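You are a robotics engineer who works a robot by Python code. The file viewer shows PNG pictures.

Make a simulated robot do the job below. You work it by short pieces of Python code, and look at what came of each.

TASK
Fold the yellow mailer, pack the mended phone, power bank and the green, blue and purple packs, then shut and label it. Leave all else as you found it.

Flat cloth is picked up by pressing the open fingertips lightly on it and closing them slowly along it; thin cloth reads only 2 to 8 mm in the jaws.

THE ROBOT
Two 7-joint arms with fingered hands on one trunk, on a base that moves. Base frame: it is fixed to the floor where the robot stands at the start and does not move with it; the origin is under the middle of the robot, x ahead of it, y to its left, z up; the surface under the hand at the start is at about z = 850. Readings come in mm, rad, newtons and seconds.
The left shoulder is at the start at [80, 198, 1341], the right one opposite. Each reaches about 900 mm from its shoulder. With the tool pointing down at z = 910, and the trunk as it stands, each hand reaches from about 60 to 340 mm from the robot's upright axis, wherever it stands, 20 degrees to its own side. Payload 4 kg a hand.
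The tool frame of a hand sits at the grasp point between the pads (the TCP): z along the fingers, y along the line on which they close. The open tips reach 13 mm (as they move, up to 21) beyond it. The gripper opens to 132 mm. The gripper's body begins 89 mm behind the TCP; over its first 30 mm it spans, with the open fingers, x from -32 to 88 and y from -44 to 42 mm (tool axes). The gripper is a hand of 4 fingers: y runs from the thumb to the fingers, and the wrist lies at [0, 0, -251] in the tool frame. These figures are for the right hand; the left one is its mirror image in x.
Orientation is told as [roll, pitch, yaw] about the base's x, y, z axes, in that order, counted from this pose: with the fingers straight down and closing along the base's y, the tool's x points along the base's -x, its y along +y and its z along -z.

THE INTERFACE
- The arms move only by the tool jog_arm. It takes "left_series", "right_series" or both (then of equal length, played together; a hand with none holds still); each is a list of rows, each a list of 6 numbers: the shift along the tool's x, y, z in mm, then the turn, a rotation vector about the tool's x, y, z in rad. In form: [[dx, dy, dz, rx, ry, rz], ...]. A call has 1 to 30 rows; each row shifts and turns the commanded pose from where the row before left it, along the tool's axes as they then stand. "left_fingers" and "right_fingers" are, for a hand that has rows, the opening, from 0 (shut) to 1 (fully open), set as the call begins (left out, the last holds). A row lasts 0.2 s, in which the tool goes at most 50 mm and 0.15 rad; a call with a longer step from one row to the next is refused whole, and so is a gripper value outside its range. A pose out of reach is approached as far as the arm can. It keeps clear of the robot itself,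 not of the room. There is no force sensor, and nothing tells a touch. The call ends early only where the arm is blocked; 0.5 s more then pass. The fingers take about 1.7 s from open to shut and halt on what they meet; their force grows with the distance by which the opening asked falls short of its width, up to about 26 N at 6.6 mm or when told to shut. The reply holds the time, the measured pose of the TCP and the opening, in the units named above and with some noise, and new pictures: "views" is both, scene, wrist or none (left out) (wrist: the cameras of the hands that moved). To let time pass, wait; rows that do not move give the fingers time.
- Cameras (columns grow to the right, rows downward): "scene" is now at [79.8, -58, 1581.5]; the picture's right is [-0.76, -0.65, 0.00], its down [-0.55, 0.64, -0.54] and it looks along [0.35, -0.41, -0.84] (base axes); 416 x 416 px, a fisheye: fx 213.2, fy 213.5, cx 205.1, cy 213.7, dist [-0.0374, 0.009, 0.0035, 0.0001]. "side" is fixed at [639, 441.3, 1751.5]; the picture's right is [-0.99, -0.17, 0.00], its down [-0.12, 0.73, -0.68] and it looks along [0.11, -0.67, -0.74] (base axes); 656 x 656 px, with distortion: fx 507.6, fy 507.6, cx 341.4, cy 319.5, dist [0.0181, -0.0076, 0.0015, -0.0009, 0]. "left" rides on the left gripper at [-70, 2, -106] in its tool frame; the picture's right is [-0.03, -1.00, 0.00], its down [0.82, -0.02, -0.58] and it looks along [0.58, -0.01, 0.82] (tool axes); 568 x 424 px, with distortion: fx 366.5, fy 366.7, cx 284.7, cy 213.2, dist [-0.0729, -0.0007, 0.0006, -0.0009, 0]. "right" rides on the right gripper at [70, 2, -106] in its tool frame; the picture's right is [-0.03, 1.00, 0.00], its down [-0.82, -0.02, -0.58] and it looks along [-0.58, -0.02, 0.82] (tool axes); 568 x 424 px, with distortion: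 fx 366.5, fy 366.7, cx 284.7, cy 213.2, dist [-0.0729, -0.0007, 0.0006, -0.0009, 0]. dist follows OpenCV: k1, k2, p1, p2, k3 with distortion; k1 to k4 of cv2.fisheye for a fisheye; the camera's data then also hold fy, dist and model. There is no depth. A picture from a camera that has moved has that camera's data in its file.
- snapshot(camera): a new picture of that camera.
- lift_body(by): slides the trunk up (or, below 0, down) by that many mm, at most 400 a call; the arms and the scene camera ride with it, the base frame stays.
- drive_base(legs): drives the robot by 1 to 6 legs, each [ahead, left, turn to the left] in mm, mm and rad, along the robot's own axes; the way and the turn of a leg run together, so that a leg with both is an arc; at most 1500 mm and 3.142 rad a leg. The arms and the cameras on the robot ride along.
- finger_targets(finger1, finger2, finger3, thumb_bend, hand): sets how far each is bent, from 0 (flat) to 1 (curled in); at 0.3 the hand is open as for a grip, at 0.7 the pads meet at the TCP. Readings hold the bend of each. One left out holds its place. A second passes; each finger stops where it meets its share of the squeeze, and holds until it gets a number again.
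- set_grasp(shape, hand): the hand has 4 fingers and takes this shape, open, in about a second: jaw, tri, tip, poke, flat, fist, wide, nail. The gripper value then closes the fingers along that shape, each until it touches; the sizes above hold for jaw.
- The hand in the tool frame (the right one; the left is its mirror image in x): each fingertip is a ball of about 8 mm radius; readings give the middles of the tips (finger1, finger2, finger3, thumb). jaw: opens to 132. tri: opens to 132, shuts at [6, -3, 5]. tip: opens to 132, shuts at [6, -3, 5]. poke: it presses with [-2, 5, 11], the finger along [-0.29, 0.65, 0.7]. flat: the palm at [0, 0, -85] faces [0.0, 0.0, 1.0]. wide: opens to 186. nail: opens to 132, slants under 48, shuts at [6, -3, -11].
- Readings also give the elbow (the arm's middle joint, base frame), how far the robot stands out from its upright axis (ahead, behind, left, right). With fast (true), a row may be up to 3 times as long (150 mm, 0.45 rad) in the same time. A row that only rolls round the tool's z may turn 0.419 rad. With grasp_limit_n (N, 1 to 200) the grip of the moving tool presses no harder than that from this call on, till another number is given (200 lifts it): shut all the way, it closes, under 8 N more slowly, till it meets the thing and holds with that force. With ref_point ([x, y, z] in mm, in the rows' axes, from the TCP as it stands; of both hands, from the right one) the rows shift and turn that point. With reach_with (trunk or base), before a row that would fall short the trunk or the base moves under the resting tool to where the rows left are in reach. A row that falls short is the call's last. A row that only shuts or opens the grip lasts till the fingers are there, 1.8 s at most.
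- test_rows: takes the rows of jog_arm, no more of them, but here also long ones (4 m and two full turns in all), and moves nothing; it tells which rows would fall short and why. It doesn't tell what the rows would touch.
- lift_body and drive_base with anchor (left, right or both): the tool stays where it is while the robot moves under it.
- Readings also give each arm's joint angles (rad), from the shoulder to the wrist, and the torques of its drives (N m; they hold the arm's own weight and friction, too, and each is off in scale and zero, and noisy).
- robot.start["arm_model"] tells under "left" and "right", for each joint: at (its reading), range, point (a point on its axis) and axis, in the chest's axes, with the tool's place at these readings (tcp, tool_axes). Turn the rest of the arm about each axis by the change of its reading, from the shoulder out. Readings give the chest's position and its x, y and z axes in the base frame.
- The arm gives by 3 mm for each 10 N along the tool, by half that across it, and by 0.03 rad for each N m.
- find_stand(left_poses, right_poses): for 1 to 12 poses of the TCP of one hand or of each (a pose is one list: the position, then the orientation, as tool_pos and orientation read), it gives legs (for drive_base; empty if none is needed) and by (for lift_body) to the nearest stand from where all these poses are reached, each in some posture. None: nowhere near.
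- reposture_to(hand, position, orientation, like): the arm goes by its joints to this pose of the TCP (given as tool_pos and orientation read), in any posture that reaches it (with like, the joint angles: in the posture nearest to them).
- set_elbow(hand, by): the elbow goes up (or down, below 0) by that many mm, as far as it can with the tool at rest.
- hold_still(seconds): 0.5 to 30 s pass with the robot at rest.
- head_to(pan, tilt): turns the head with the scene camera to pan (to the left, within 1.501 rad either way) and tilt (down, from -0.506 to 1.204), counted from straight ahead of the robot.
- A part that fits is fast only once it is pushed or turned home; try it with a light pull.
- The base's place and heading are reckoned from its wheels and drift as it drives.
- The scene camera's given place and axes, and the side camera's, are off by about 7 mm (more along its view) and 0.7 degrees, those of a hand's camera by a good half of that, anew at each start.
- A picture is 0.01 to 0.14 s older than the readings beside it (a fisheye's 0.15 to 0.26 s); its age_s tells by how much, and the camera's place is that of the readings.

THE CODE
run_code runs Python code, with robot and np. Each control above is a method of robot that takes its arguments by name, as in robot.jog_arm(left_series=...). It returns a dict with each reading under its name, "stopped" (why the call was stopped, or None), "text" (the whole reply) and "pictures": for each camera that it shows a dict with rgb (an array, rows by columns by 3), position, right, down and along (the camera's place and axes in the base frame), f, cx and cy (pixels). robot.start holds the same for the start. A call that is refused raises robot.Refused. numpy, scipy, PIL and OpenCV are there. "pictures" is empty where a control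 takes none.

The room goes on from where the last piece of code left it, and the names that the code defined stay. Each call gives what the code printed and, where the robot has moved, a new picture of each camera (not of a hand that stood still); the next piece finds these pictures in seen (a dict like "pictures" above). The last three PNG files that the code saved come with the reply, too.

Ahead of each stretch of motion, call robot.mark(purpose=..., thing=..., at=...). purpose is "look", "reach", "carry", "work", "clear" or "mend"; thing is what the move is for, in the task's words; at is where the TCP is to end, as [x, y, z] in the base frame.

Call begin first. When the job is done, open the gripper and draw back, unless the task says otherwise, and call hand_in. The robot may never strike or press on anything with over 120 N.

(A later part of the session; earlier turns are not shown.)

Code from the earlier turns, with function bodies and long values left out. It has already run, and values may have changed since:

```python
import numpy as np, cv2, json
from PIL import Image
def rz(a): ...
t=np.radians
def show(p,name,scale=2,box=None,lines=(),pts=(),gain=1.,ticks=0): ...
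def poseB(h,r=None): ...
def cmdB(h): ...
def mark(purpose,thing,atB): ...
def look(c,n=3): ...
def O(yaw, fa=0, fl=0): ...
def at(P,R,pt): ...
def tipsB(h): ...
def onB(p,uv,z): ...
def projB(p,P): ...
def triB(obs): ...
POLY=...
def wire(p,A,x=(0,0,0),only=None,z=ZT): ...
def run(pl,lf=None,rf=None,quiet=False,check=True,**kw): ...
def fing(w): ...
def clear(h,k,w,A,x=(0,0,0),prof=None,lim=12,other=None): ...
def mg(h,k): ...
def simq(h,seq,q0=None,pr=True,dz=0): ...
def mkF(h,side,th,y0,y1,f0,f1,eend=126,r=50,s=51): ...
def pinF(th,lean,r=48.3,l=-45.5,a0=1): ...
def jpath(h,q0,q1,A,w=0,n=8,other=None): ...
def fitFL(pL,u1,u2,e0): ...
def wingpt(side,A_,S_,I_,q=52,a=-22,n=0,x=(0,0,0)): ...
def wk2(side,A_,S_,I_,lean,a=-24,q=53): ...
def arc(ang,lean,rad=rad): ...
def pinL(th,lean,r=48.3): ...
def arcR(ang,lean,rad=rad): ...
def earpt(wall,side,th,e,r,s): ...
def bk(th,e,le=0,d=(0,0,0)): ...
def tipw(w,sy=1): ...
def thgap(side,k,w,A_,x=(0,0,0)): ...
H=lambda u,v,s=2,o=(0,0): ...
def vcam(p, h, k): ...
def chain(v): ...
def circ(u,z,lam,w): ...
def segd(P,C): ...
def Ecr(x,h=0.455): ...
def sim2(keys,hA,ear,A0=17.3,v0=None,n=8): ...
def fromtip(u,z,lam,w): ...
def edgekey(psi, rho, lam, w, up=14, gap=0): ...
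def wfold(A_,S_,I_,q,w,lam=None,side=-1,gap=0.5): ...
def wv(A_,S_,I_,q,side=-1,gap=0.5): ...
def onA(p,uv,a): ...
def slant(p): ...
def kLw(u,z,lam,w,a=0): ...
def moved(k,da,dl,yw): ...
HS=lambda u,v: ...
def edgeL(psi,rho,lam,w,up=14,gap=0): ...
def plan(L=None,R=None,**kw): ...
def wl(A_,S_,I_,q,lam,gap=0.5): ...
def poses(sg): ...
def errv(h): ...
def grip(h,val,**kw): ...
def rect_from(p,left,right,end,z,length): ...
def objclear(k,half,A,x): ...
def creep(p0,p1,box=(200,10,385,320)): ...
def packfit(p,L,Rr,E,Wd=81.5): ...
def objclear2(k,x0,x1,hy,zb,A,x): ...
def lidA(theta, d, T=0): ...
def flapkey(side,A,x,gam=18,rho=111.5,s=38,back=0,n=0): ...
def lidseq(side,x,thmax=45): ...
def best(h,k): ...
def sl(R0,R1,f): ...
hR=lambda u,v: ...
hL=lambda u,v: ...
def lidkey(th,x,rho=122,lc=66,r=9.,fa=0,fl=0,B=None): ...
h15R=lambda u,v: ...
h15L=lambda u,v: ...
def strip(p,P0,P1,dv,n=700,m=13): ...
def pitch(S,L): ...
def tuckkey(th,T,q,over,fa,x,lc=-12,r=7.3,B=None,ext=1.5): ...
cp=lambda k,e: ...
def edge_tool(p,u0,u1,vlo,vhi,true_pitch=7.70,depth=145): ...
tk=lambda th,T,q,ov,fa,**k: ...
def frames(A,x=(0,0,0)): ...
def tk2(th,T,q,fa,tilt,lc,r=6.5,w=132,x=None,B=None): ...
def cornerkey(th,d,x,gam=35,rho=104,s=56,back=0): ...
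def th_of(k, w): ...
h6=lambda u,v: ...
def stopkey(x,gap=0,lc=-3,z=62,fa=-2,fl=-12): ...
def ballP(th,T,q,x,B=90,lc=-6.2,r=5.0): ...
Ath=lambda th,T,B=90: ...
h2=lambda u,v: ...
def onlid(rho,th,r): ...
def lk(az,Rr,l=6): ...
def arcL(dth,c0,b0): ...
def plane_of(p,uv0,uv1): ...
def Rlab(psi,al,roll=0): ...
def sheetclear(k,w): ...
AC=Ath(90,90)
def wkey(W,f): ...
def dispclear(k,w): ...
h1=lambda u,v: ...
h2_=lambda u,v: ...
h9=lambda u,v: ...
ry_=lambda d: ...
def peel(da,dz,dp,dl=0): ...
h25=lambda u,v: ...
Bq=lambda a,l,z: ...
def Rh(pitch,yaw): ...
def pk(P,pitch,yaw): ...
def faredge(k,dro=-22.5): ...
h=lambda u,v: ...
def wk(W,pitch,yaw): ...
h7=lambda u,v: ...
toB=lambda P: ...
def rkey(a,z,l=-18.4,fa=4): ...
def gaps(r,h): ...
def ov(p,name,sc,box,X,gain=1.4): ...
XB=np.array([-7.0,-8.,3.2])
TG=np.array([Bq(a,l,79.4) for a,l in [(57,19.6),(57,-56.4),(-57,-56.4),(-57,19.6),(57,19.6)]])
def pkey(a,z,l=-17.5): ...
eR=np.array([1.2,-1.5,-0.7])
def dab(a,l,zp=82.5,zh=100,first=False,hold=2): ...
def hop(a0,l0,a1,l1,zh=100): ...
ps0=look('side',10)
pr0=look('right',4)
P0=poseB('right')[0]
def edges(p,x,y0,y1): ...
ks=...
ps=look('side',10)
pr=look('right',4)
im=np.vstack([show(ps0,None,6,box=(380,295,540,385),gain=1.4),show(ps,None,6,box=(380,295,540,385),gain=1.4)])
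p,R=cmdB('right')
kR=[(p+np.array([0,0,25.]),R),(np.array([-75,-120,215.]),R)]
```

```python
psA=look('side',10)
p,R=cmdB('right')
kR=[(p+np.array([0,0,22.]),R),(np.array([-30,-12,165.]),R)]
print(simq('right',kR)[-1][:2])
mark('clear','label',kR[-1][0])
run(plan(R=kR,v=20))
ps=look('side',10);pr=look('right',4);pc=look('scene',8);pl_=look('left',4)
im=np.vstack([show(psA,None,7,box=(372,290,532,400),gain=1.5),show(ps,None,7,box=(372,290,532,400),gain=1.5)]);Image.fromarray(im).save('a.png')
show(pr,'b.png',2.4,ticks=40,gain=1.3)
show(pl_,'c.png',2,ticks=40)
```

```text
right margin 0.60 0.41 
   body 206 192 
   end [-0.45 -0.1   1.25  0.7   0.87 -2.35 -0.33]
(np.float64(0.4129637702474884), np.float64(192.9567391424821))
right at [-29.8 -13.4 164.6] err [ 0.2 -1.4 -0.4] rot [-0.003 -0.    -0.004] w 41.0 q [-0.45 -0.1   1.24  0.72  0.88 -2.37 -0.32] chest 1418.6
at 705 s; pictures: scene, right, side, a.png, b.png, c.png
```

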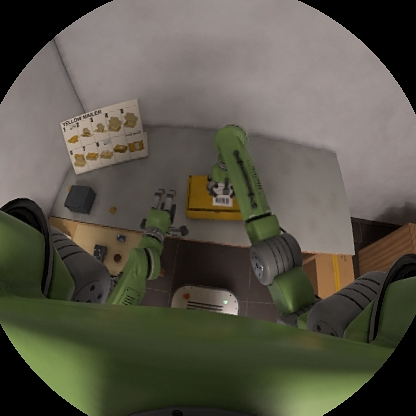

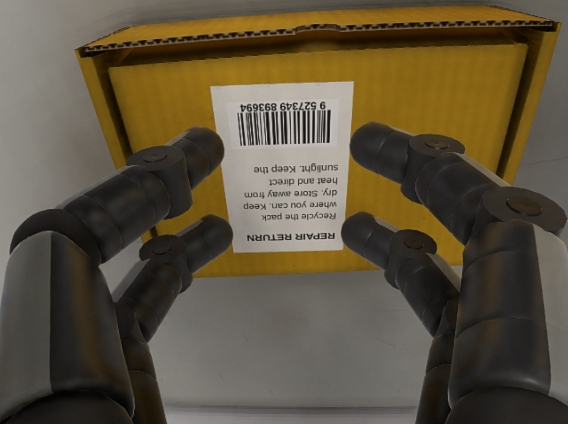

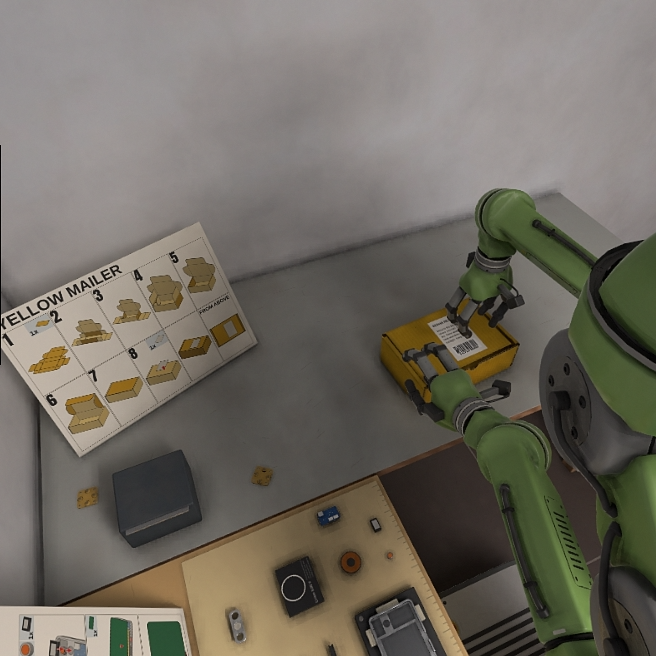

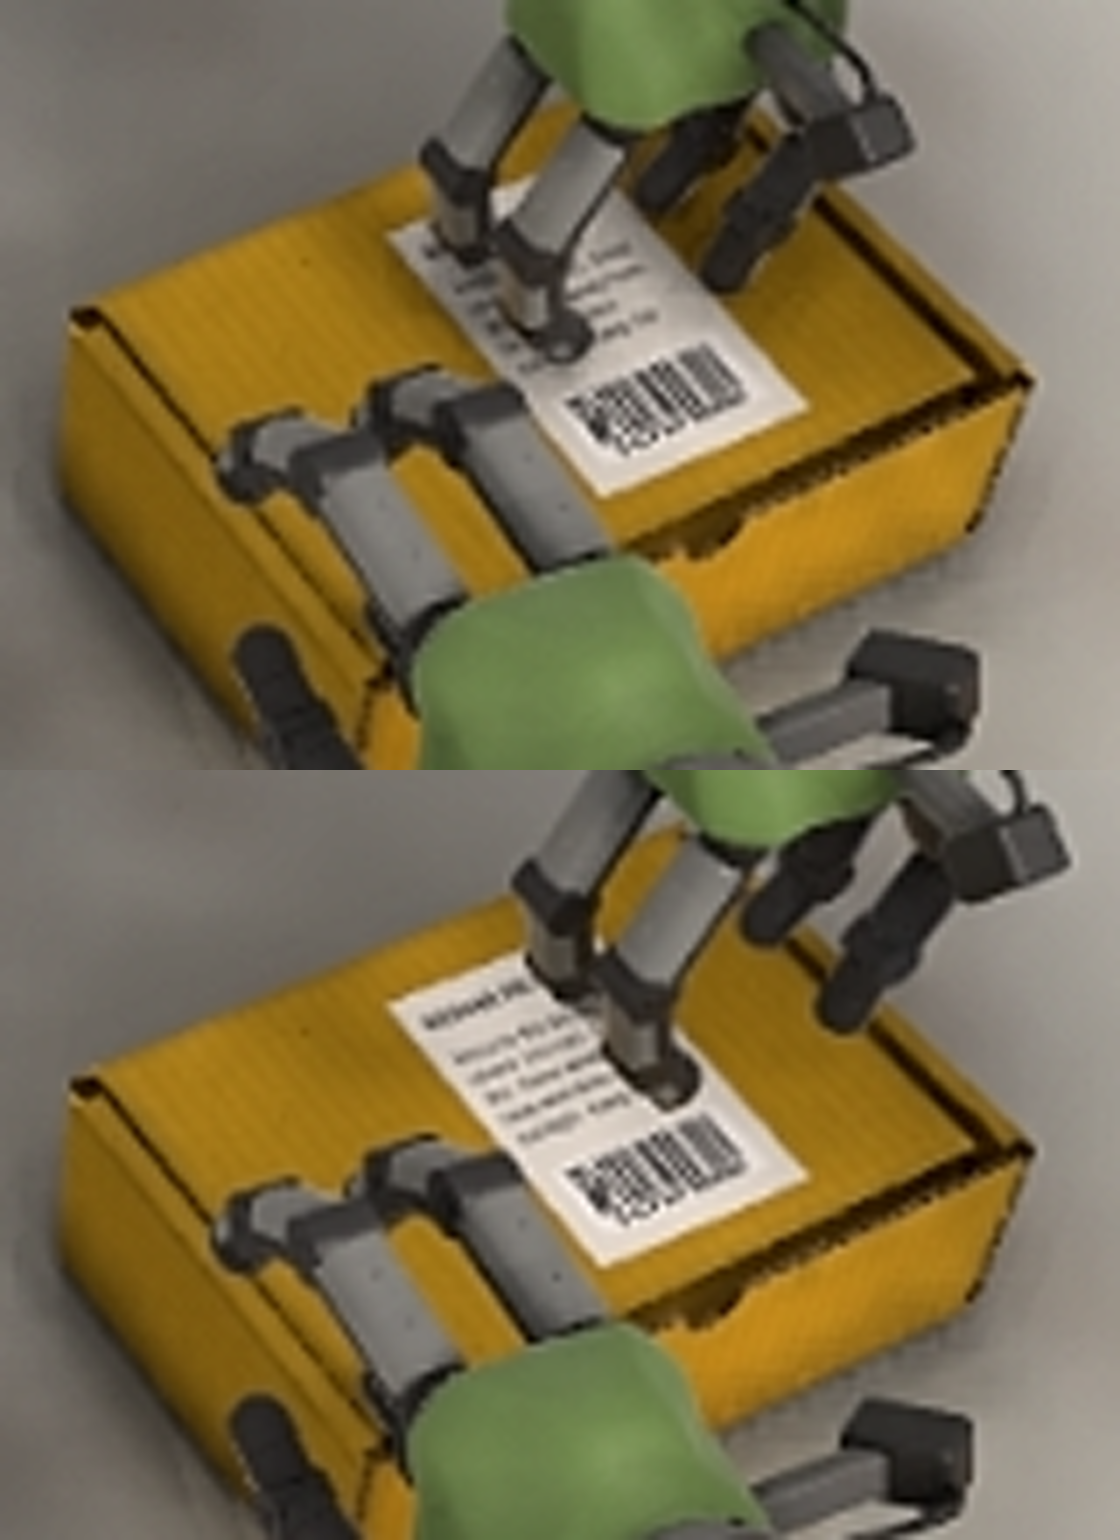

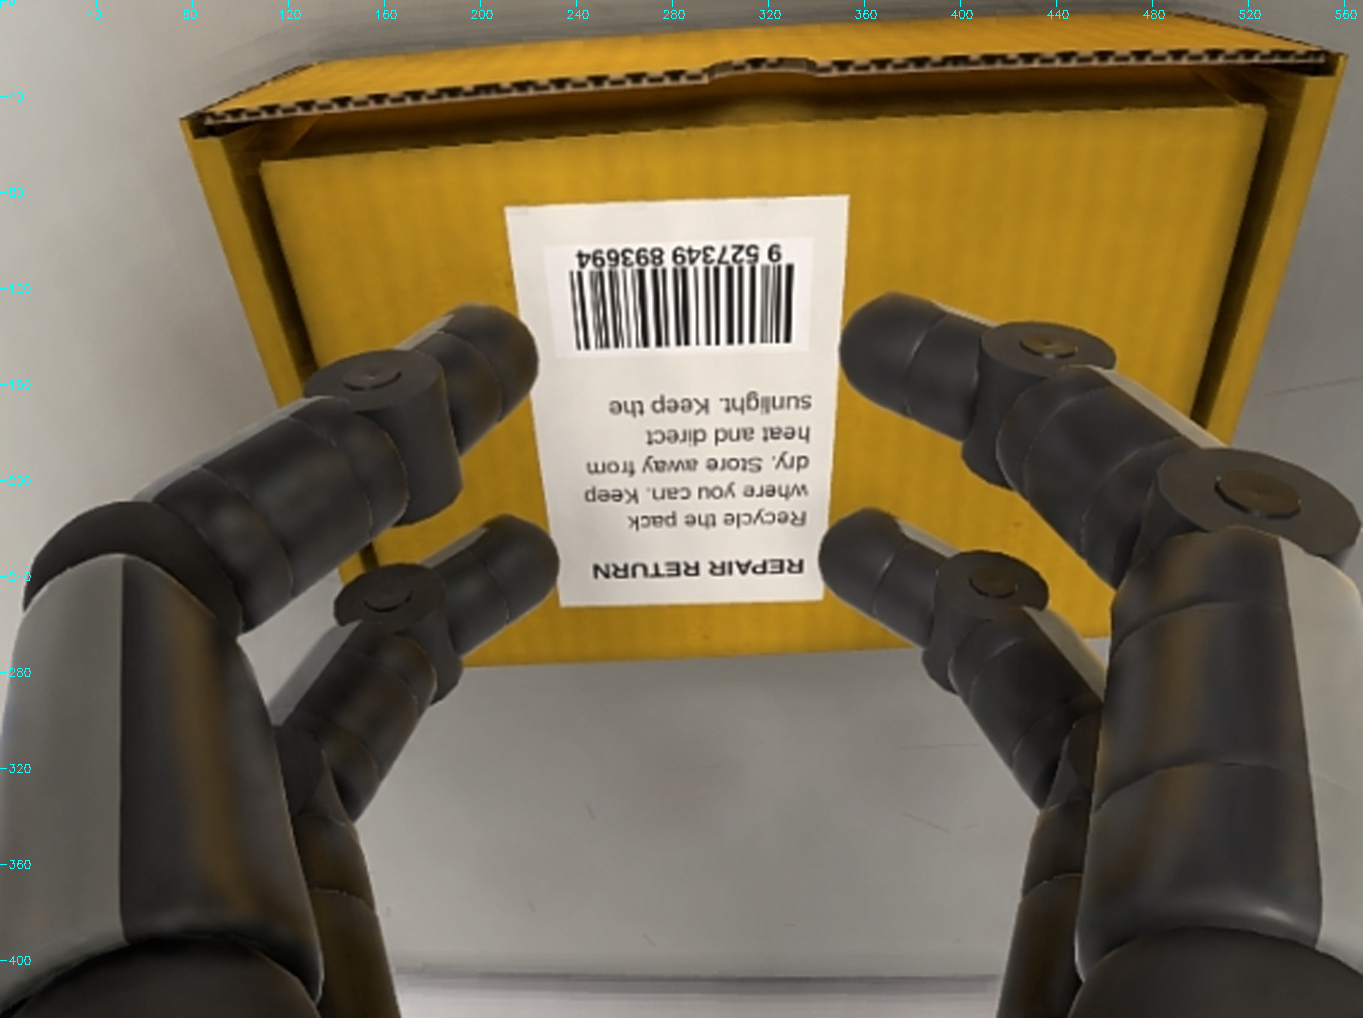

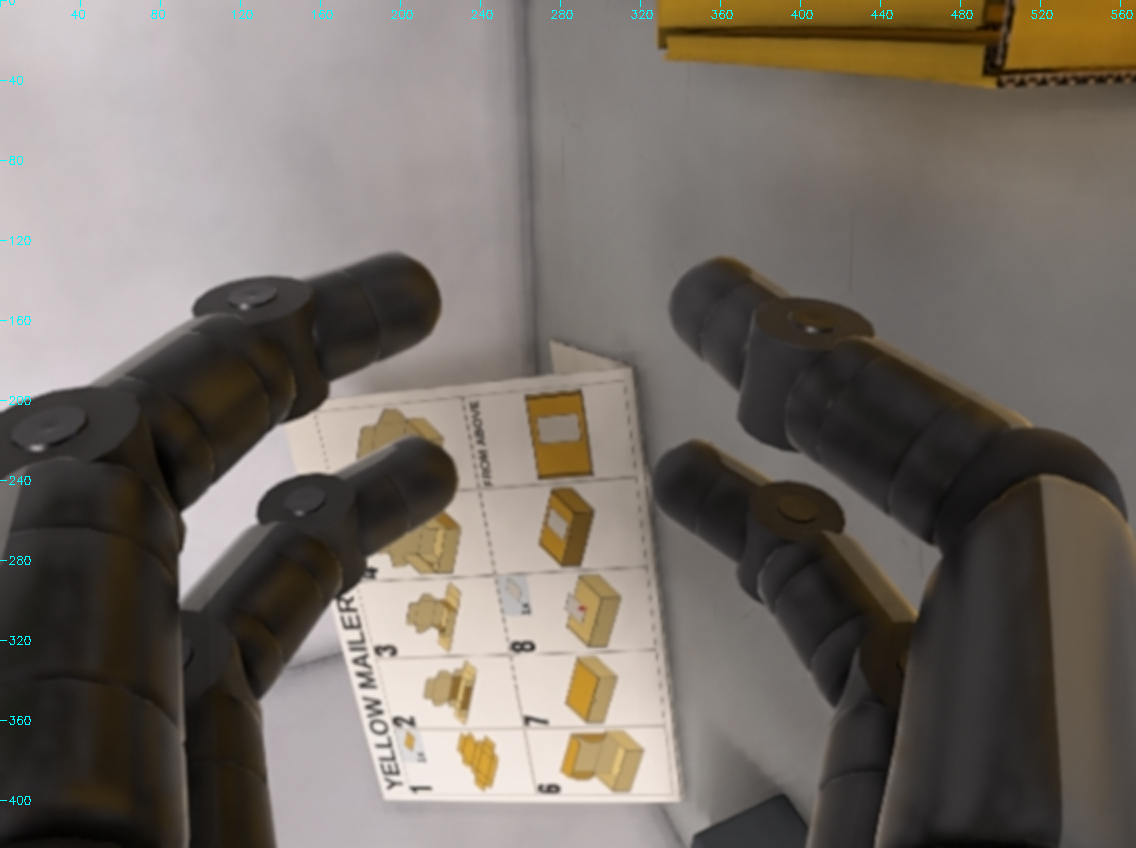

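```python
ps=look('side',16);pr=look('right',6)
print('lid FR',triB([(pr,(108.5,67)),(ps,(511.0,343.0))]))
print('wall FR',triB([(pr,(75,49.5)),(ps,(519.2,343.8))]))
for nm,uv in [('lidFR',(108.5,67)),('lidFL',(527,43)),('wallFR',(75,49.5)),('wallFL',(561,23)),('back1',(200,277)),('back2',(380,269.5)),('back3',(455,265.5)),('labNR',(210,86)),('labNL',(353.5,81)),('labFR',(233,252.5)),('labFL',(342.5,249.5))]:
    print(nm,onB(pr,uv,79.0)[0].round(1))
for nm,uv in [('botFR',(128,27)),('botFL',(497,6))]: print(nm,onB(pr,uv,1)[0].round(1))
print(AC)
print({k:v for k,v in POLY.items()})
show(ps,'a.png',14,box=(372,310,432,385),gain=1.8,ticks=5)
show(ps,'b.png',14,box=(465,292,530,385),gain=1.6,ticks=5)
im=np.hstack([show(pr,None,6,box=(65,20,165,130),gain=1.7,ticks=20),show(pr,None,6,box=(468,0,568,110),gain=1.7,ticks=20)]);Image.fromarray(im).save('c.png')
```

```text
lid FR (array([ -54.8, -104.9,   78.8]), [array([-0.7, -0.4]), array([-0.2, -0. ])])
wall FR (array([ -63.3, -120.4,   78. ]), [array([0.3, 0.1]), array([ 0.1, -0. ])])
lidFR [ -54.7 -104.4   79. ]
lidFL [-73.8 108.4  79. ]
wallFR [ -63.5 -120.    79. ]
wallFL [-84.8 123.2  79. ]
back1 [ 94.5 -72.5  79. ]
back2 [83.4 59.3 79. ]
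back3 [ 78.5 114.4  79. ]
labNR [-45.3 -52.6  79. ]
labNL [-49.9  22.   79. ]
labFR [ 69.6 -46.6  79. ]
labFL [64.8 29.6 79. ]
botFR [ -62.7 -121.     1. ]
botFL [-84.5 128.5   1. ]
{'F': 90, 'B': 90, 'eBR': 90, 'eFR': 90, 'eBL': 90, 'eFL': 90, 'AL': 89.5, 'AR': 90.5, 'SR': 83, 'IR': 99, 'SL': 80, 'IL': 100, 'Lid': 90, 'T': 90, 'dL': 88, 'dR': 88}
{'base': [(-76.5, -119.5), (76.5, -119.5), (76.5, 119.5), (-76.5, 119.5)], 'F': [(-76.5, -117), (-153.3, -117), (-153.3, -10), (-144, -6), (-144, 6), (-153.3, 10), (-153.3, 117), (-76.5, 117)], 'B': [(76.5, -117), (153, -117), (153, 117), (76.5, 117)], 'Lid': [(153, -109), (303.5, -109), (303.5, 109), (153, 109)], 'T': [(300.5, -104.4), (354.5, -104.4), (365.5, -99), (370.5, -88), (370.5, 88), (365.5, 99), (354.5, 104.4), (300.5, 104.4)], 'eFL': [(-80.5, 117), (-80.5, 187), (-84, 189.7), (-136.5, 189.7), (-149, 165), (-151, 117)], 'eBL': [(80.5, 117), (80.5, 187), (84, 189.7), (136.5, 189.7), (149, 165), (151, 117)], 'dL': [(154, 109), (162, 131), (179, 150), (197, 164), (218, 176.4), (271, 176.4), (295, 109)], 'AL': [(-78, 119.5), (78, 119.5), (78, 197), (-78, 197)], 'SL': [(-73.5, 197), (73.5, 197), (73.5, 205), (-73.5, 205)], 'IL': [(-73.5, 205), (73.5, 205), (70.6, 279.4), (55, 279.4), (55, 282.5), (27, 282.5), (27, 279.4), (-27, 279.4), (-27, 282.5), (-55, 282.5), (-55, 279.4), (-70.6, 279.4)], 'eFR': [(-80.5, -117), (-80.5, -187), (-84, -189.7), (-136.5, -189.7), (-149, -165), (-151, -117)], 'eBR': [(80.5, -117), (80.5, -187), (84, -189.7), (136.5, -189.7), (149, -165), (151, -117)], 'dR': [(154, -109), (162, -131), (179, -150), (197, -164), (218, -176.4), (271, -176.4), (295, -109)], 'AR': [(-78, -119.5), (78, -119.5), (78, -197), (-78, -197)], 'SR': [(-73.5, -197), (73.5, -197), (73.5, -205), (-73.5, -205)], 'IR': [(-73.5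, -205), (73.5, -205), (70.6, -279.4), (55, -279.4), (55, -282.5), (27, -282.5), (27, -279.4), (-27, -279.4), (-27, -282.5), (-55, -282.5), (-55, -279.4), (-70.6, -279.4)]}
at 705 s; pictures: a.png, b.png, c.png
```

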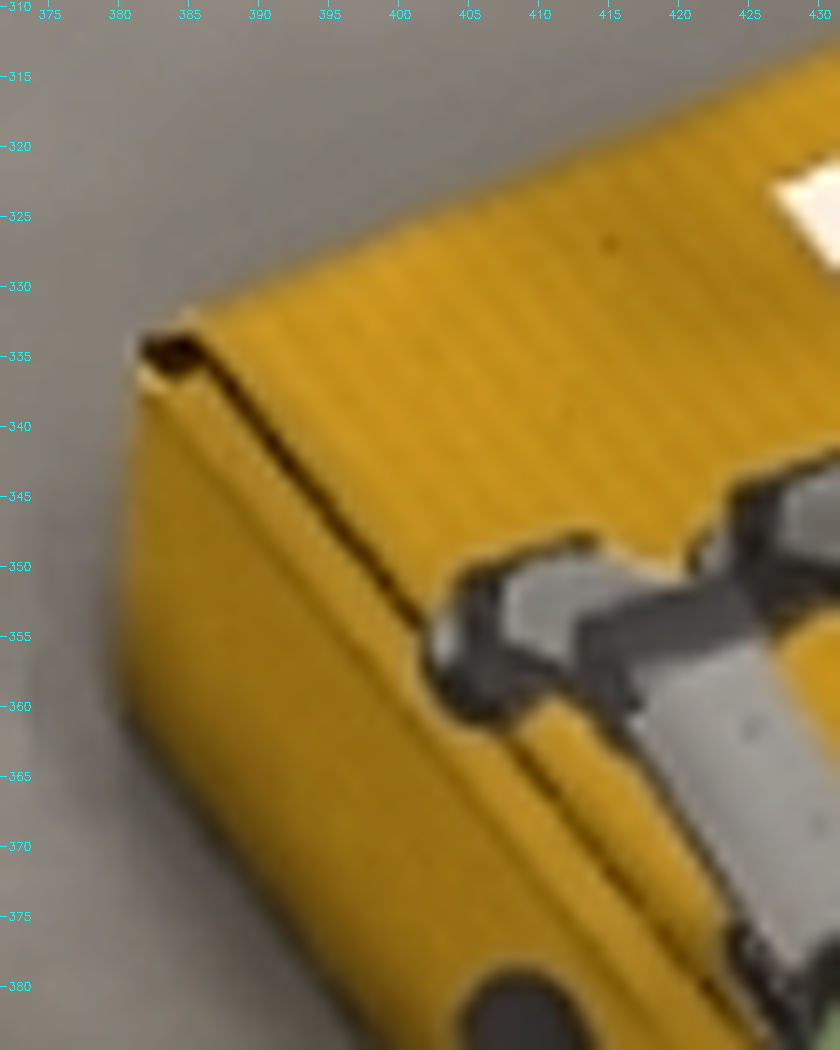

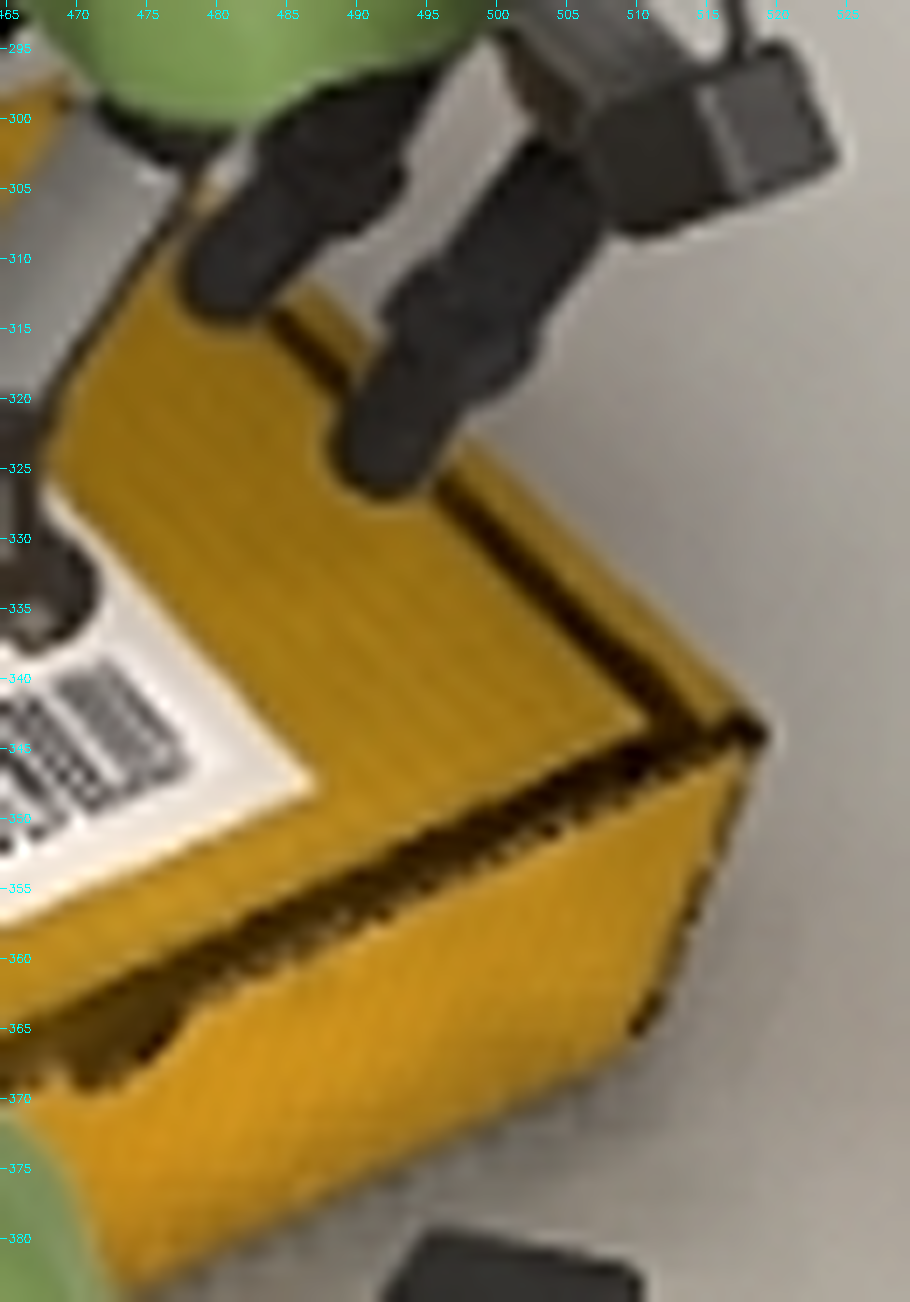

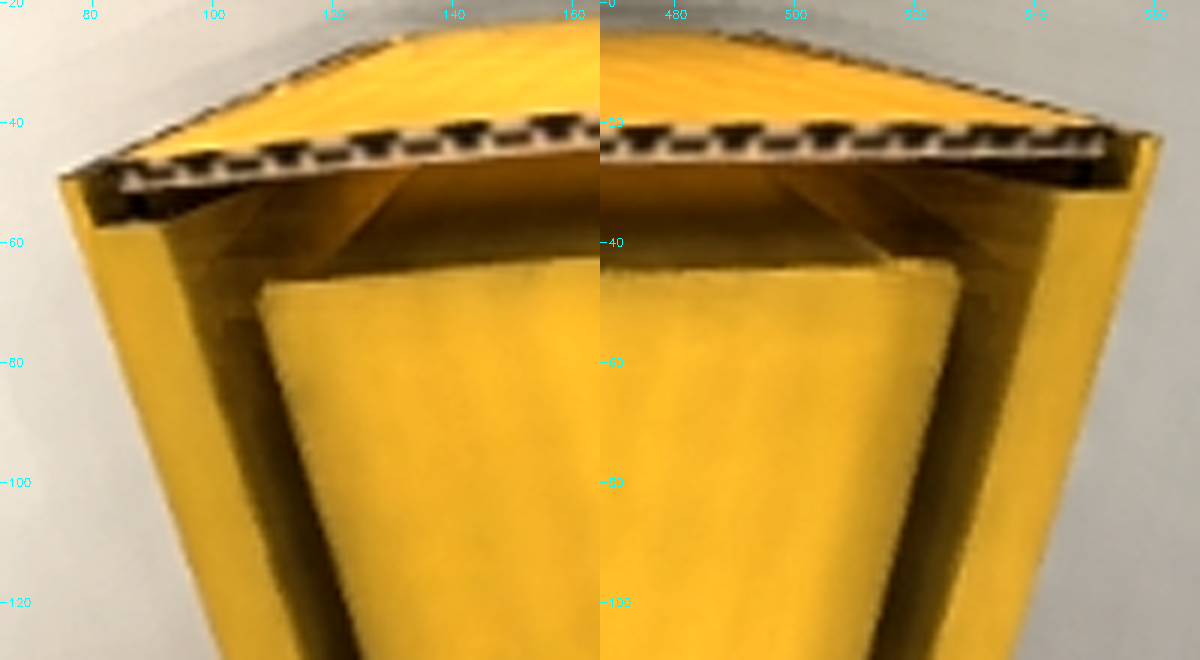

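```python
XB=np.array([3.5,8.4,5.0])
print(fing(80),fing(42))
zt=fing(80)[0][1]
def wkey(a,z,l=0): return at(Bq(a,l,z),rz(t(XB[2]))@O(0,0,0),(18,0,zt))
eR=np.array([1.0,-1.5,-0.7])
k1=cp(wkey(33,118),eR);k2=cp(wkey(37,97),eR)
print(simq('right',[k1,k2,cp(wkey(37,80.5),eR),cp(wkey(24,80.5),eR)])[-1][:2])
mark('mend','yellow mailer',cp(wkey(24,80.5),eR)[0])
pl=plan(R=[k1,k2],v=24)
pl['right']+= [cp(wkey(a,z),eR) for a,z in [(37,90),(37,84),(37,80.5),(35,80.5),(31,80.5),(27,80.5),(24,80.5)]]
run(pl,rf=80/132)
print([toB(x) for x in tipsB('right')])
ps1=ps;ps=look('side',12);pr=look('right',4)
im=np.vstack([show(ps1,None,7,box=(372,290,532,400),gain=1.5),show(ps,None,7,box=(372,290,532,400),gain=1.5)]);Image.fromarray(im).save('a.png')
show(pr,'b.png',2,ticks=40,gain=1.3)
```

```text
[[ 48.33766234   5.        ]
 [ 52.46753247 -17.97402597]
 [ 52.97402597 -48.97402597]] [[ 29.20454545   5.        ]
 [ 39.09090909 -16.40909091]
 [ 47.86363636 -47.40909091]]
right margin 0.50 0.50 0.49 0.55 
   body 218 220 221 217 
   end [-0.43  0.38  0.66  0.58  0.65 -1.98 -0.6 ]
(np.float64(0.5462077870772493), np.float64(217.07812154051913))
right at [48.1 13.2 93.5] err [ 3.8 -0.3  7.3] rot [ 0.001 -0.018 -0.001] w 79.9 q [-0.43  0.36  0.71  0.55  0.64 -1.96 -0.61] chest 1418.5
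[array([26.9, 50.2, 90. ]), array([62.4, 49. , 88.1]), array([ 63.3, -47.4,  88.3]), array([ 25.8, -47.1,  88.3])]
at 708 s; pictures: scene, right, side, a.png, b.png
```

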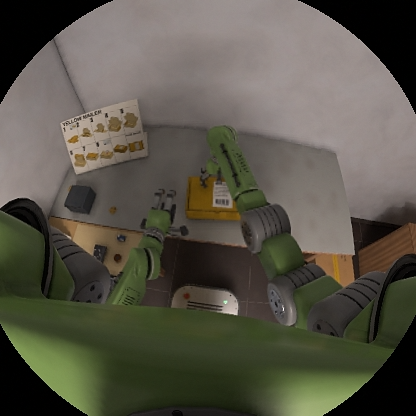

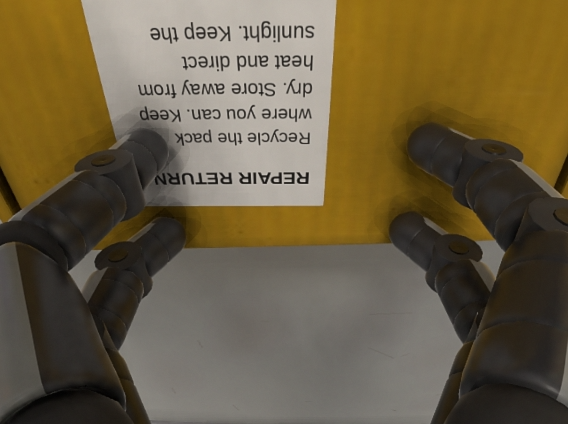

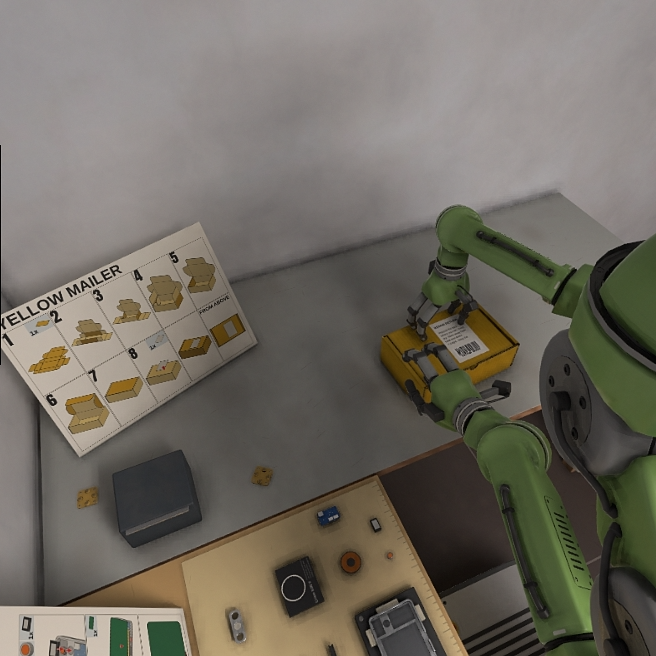

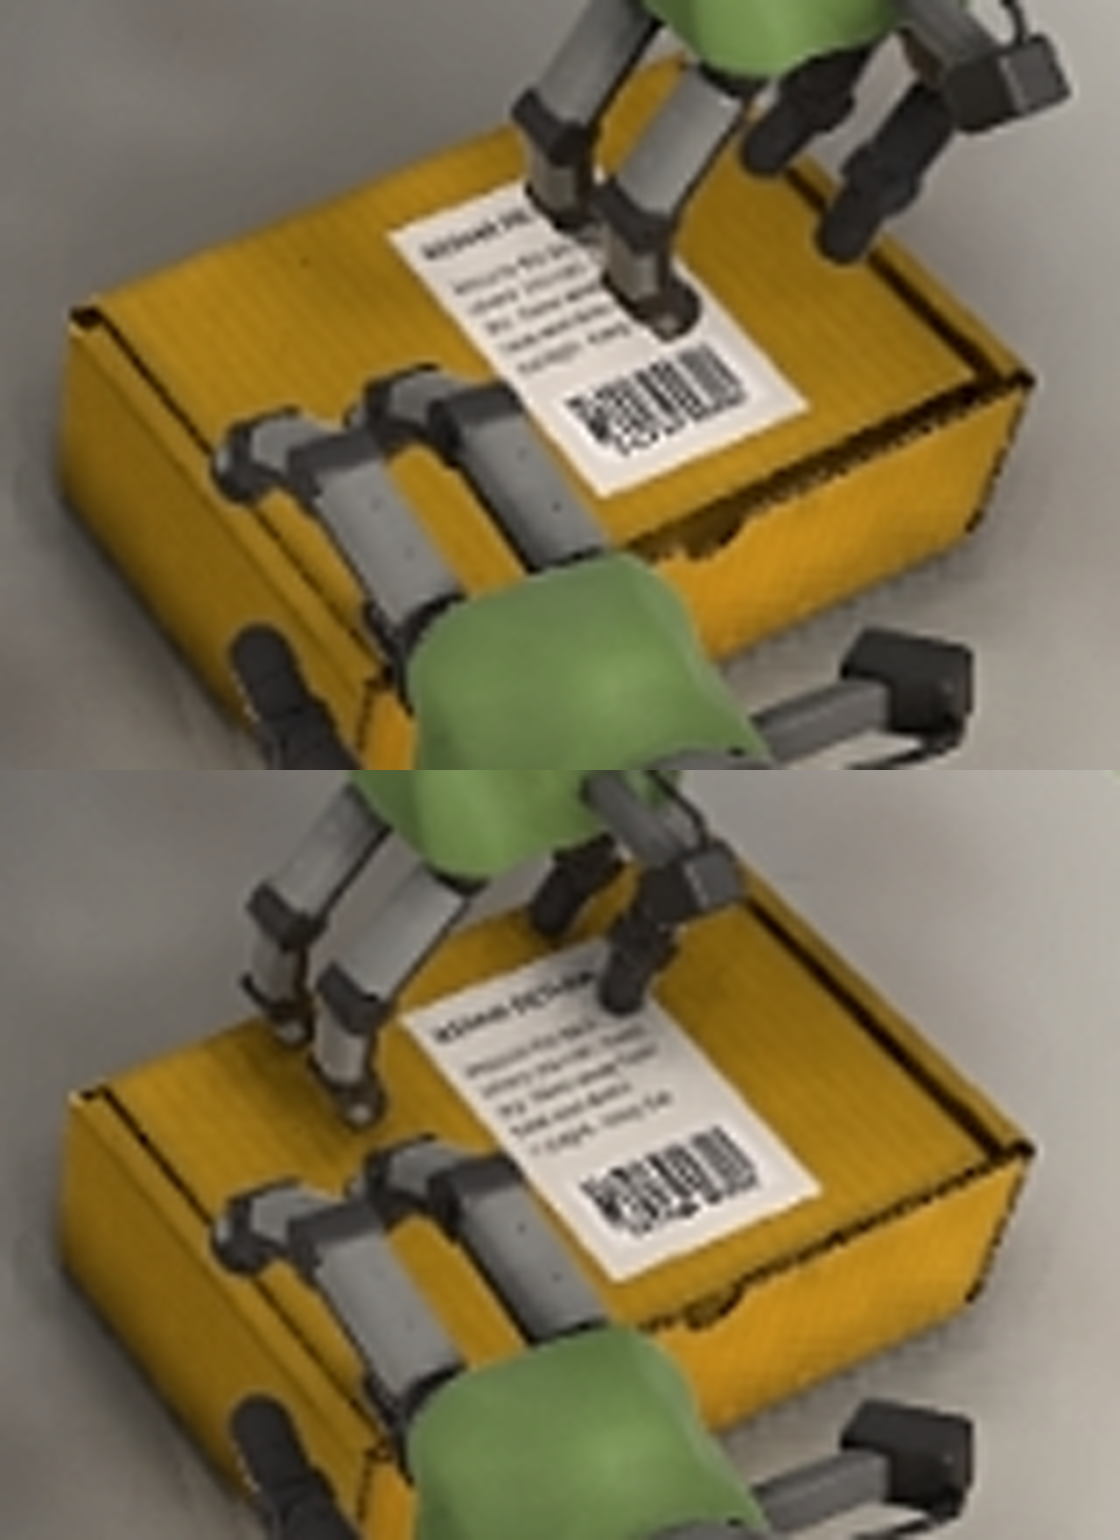

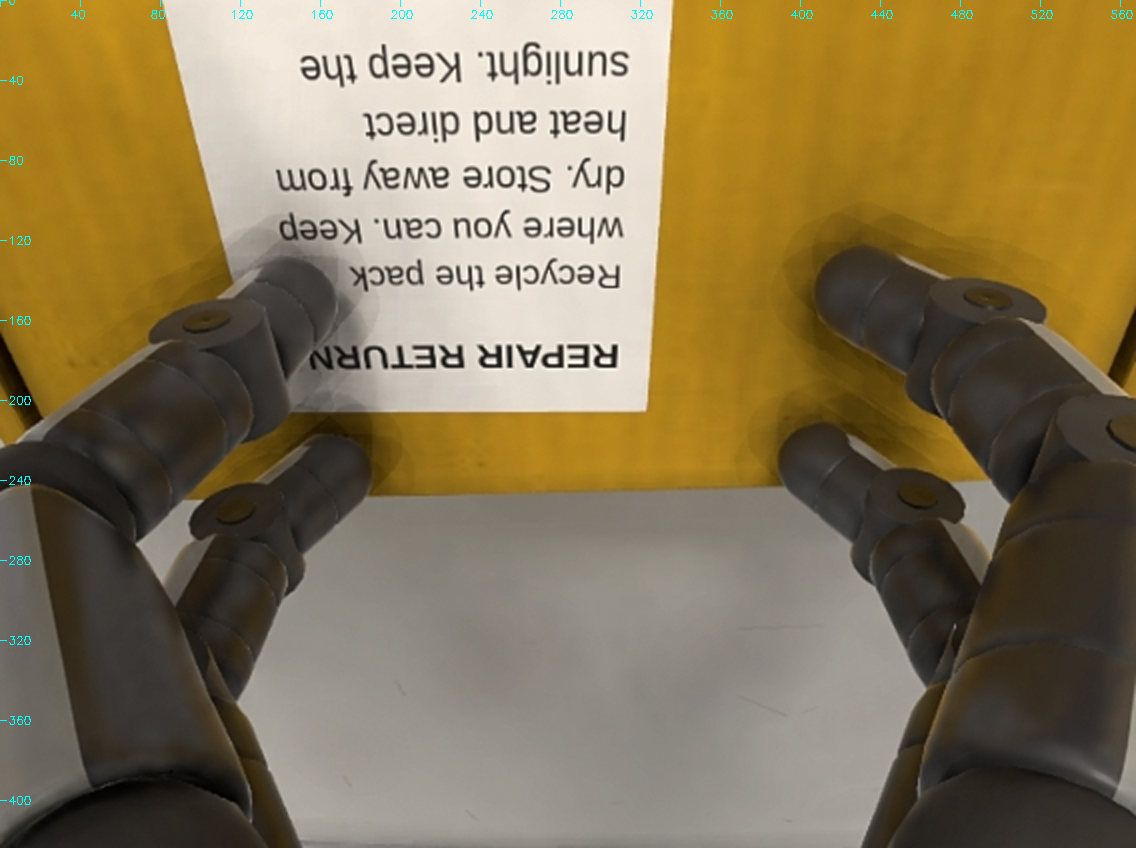

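```python
p,R=cmdB('right')
kE=(np.array([-30,-12,215.]),R)
print(simq('right',[(p+np.array([0,0,25.]),R),kE])[-1][:2])
mark('clear','yellow mailer',kE[0])
run({'right':[(p+np.array([0,0,6.]),R),(p+np.array([0,0,14.]),R),(p+np.array([-2,0,28.]),R)]},quiet=True)
pl=plan(R=[kE],v=26)
pl['left']=[cmdB('left')]*len(pl['right'])
run(pl,lf=1,rf=1,grasp_limit_n=200)
ps=look('side',12);pr=look('right',4);pc=look('scene',8)
show(ps,'a.png',7,box=(372,280,532,415),gain=1.5)
show(pr,'b.png',2.4,ticks=40,gain=1.2)
```

```text
right margin 0.50 0.22 
   body 216 192 
   end [-0.45 -0.1   1.44  0.57  0.95 -2.46 -0.28]
(np.float64(0.21755420558265515), np.float64(192.86032252960814))
right at [-27.1 -13.4 215.3] err [ 2.9 -1.4  0.3] rot [-0.004  0.002  0.001] w 131.8 q [-0.45 -0.09  1.39  0.64  1.   -2.52 -0.24] chest 1418.5
left at [-112.5  164.5  201.3] err [ 2.5 -0.5  1.3] rot [-0.005  0.005  0.003] w 131.4 q [-0.3  -1.1   0.53  2.16  2.37  0.6  -2.64] chest 1418.5
at 711 s; pictures: scene, right, left, side, a.png, b.png
```

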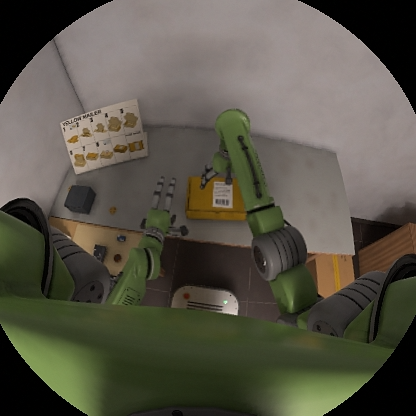

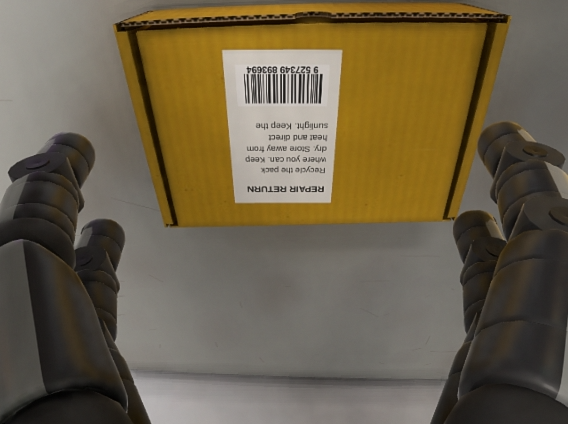

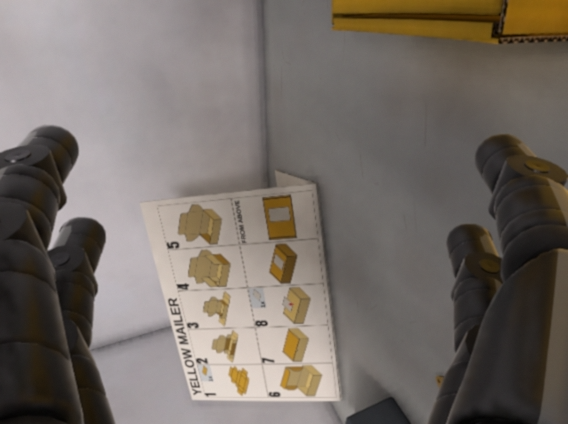

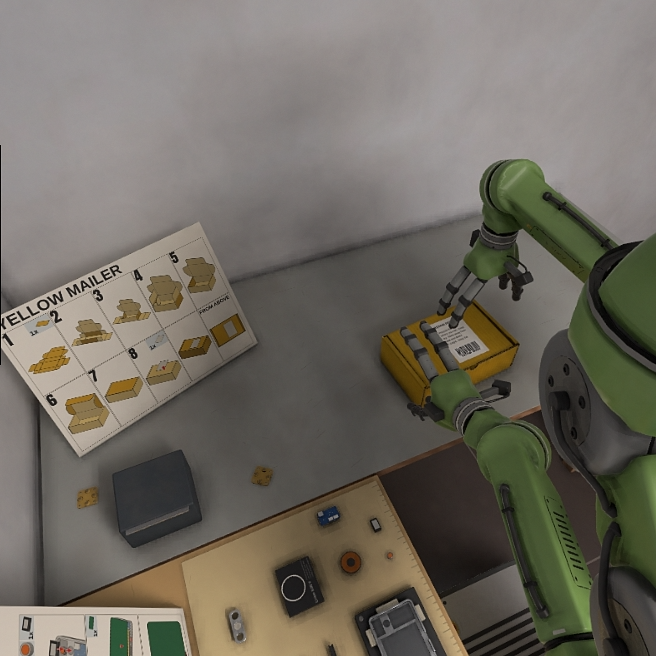

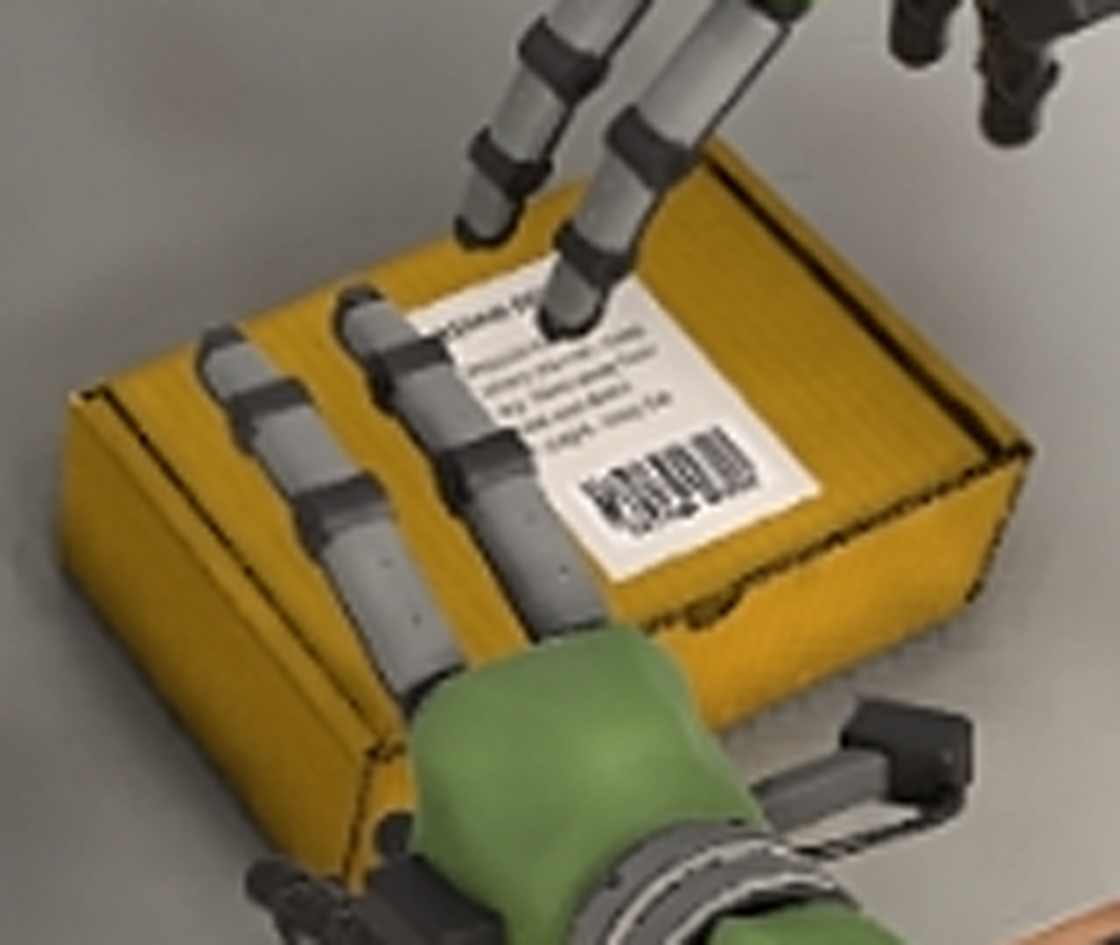

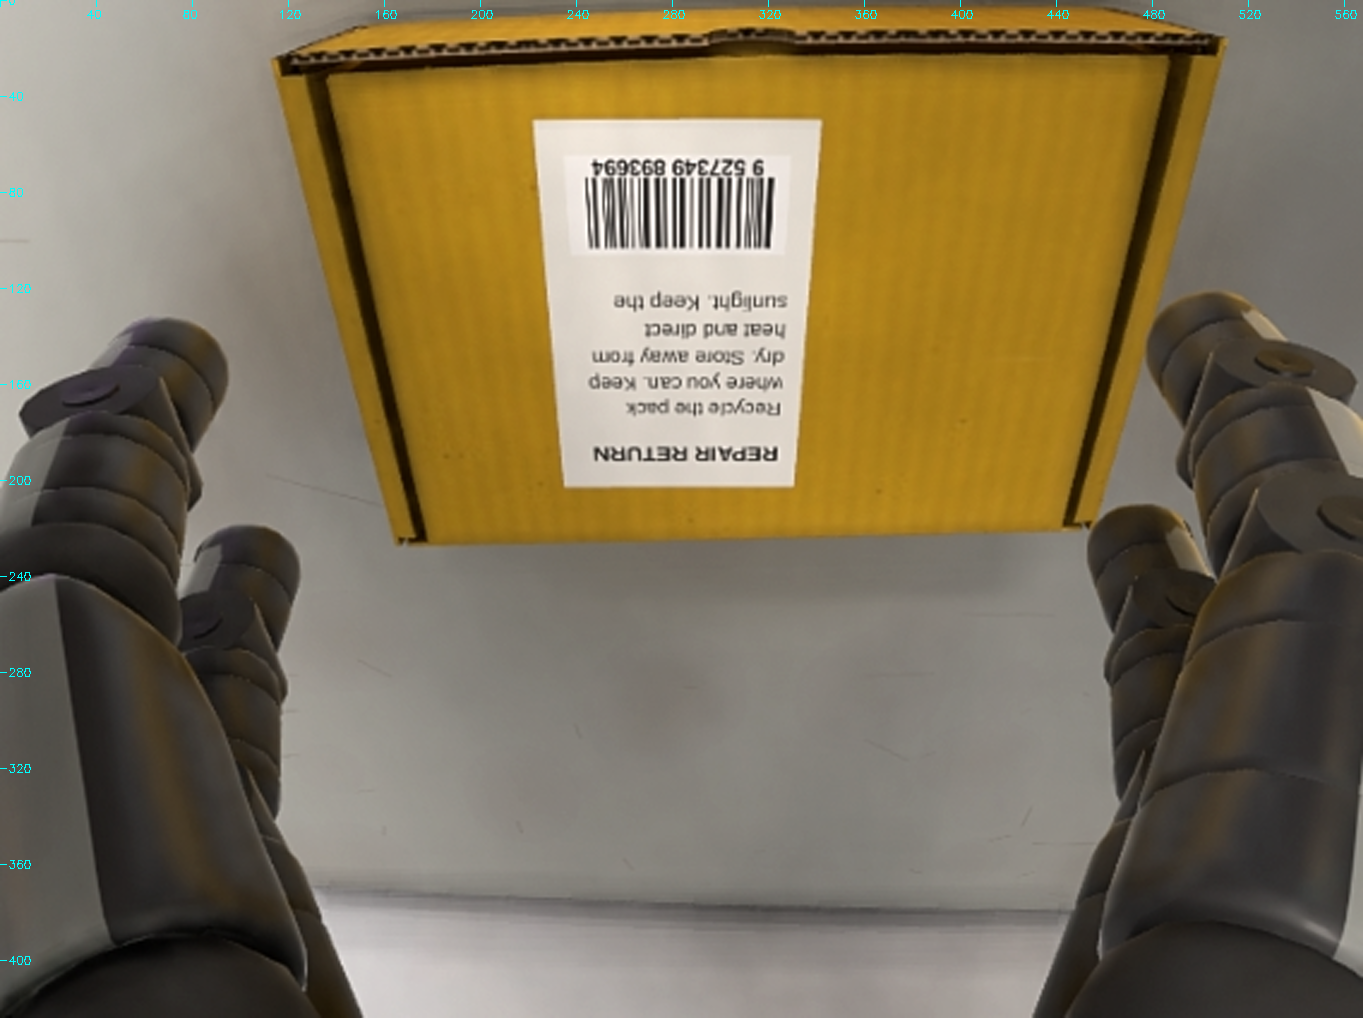

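```python
for nm,uv in [('lidFR',(135.5,30.5)),('lidFL',(487,23)),('wallFR',(113,24)),('wallFL',(511.5,15.5)),('back',(280,225)),('labNR',(222,50)),('labNL',(342,50)),('labFR',(234.5,202.5)),('labFL',(330.5,202.5))]:
    print(nm,toB(onB(pr,uv,79.0)[0]))
for h in ('left','right'): print(h,clear(h,poseB(h),132,AC,XB,lim=75))
s0=robot.start['pictures']['side']['rgb'];s1=np.clip(ps['rgb'],0,255).astype(np.uint8)
Image.fromarray(cv2.resize(np.hstack([s0,s1]),None,fx=1.4,fy=1.4,interpolation=cv2.INTER_CUBIC)).save('a.png')
```

```text
lidFR [ -74.2 -108.4   79. ]
lidFL [-74.4 107.3  79. ]
wallFR [ -78.7 -121.5   79. ]
wallFL [-79.1 122.   79. ]
back [ 77.3 -24.9  79. ]
labNR [-60.3 -56.4  79. ]
labNL [-58.4  18.4  79. ]
labFR [ 53.9 -60.2  79. ]
labFL [55.9 16.  79. ]
left AL:th.0 70.1, F:th.0 72.4, SL:th.0 72.6, eFL:th.0 74.3
right
at 711 s; pictures: a.png
```

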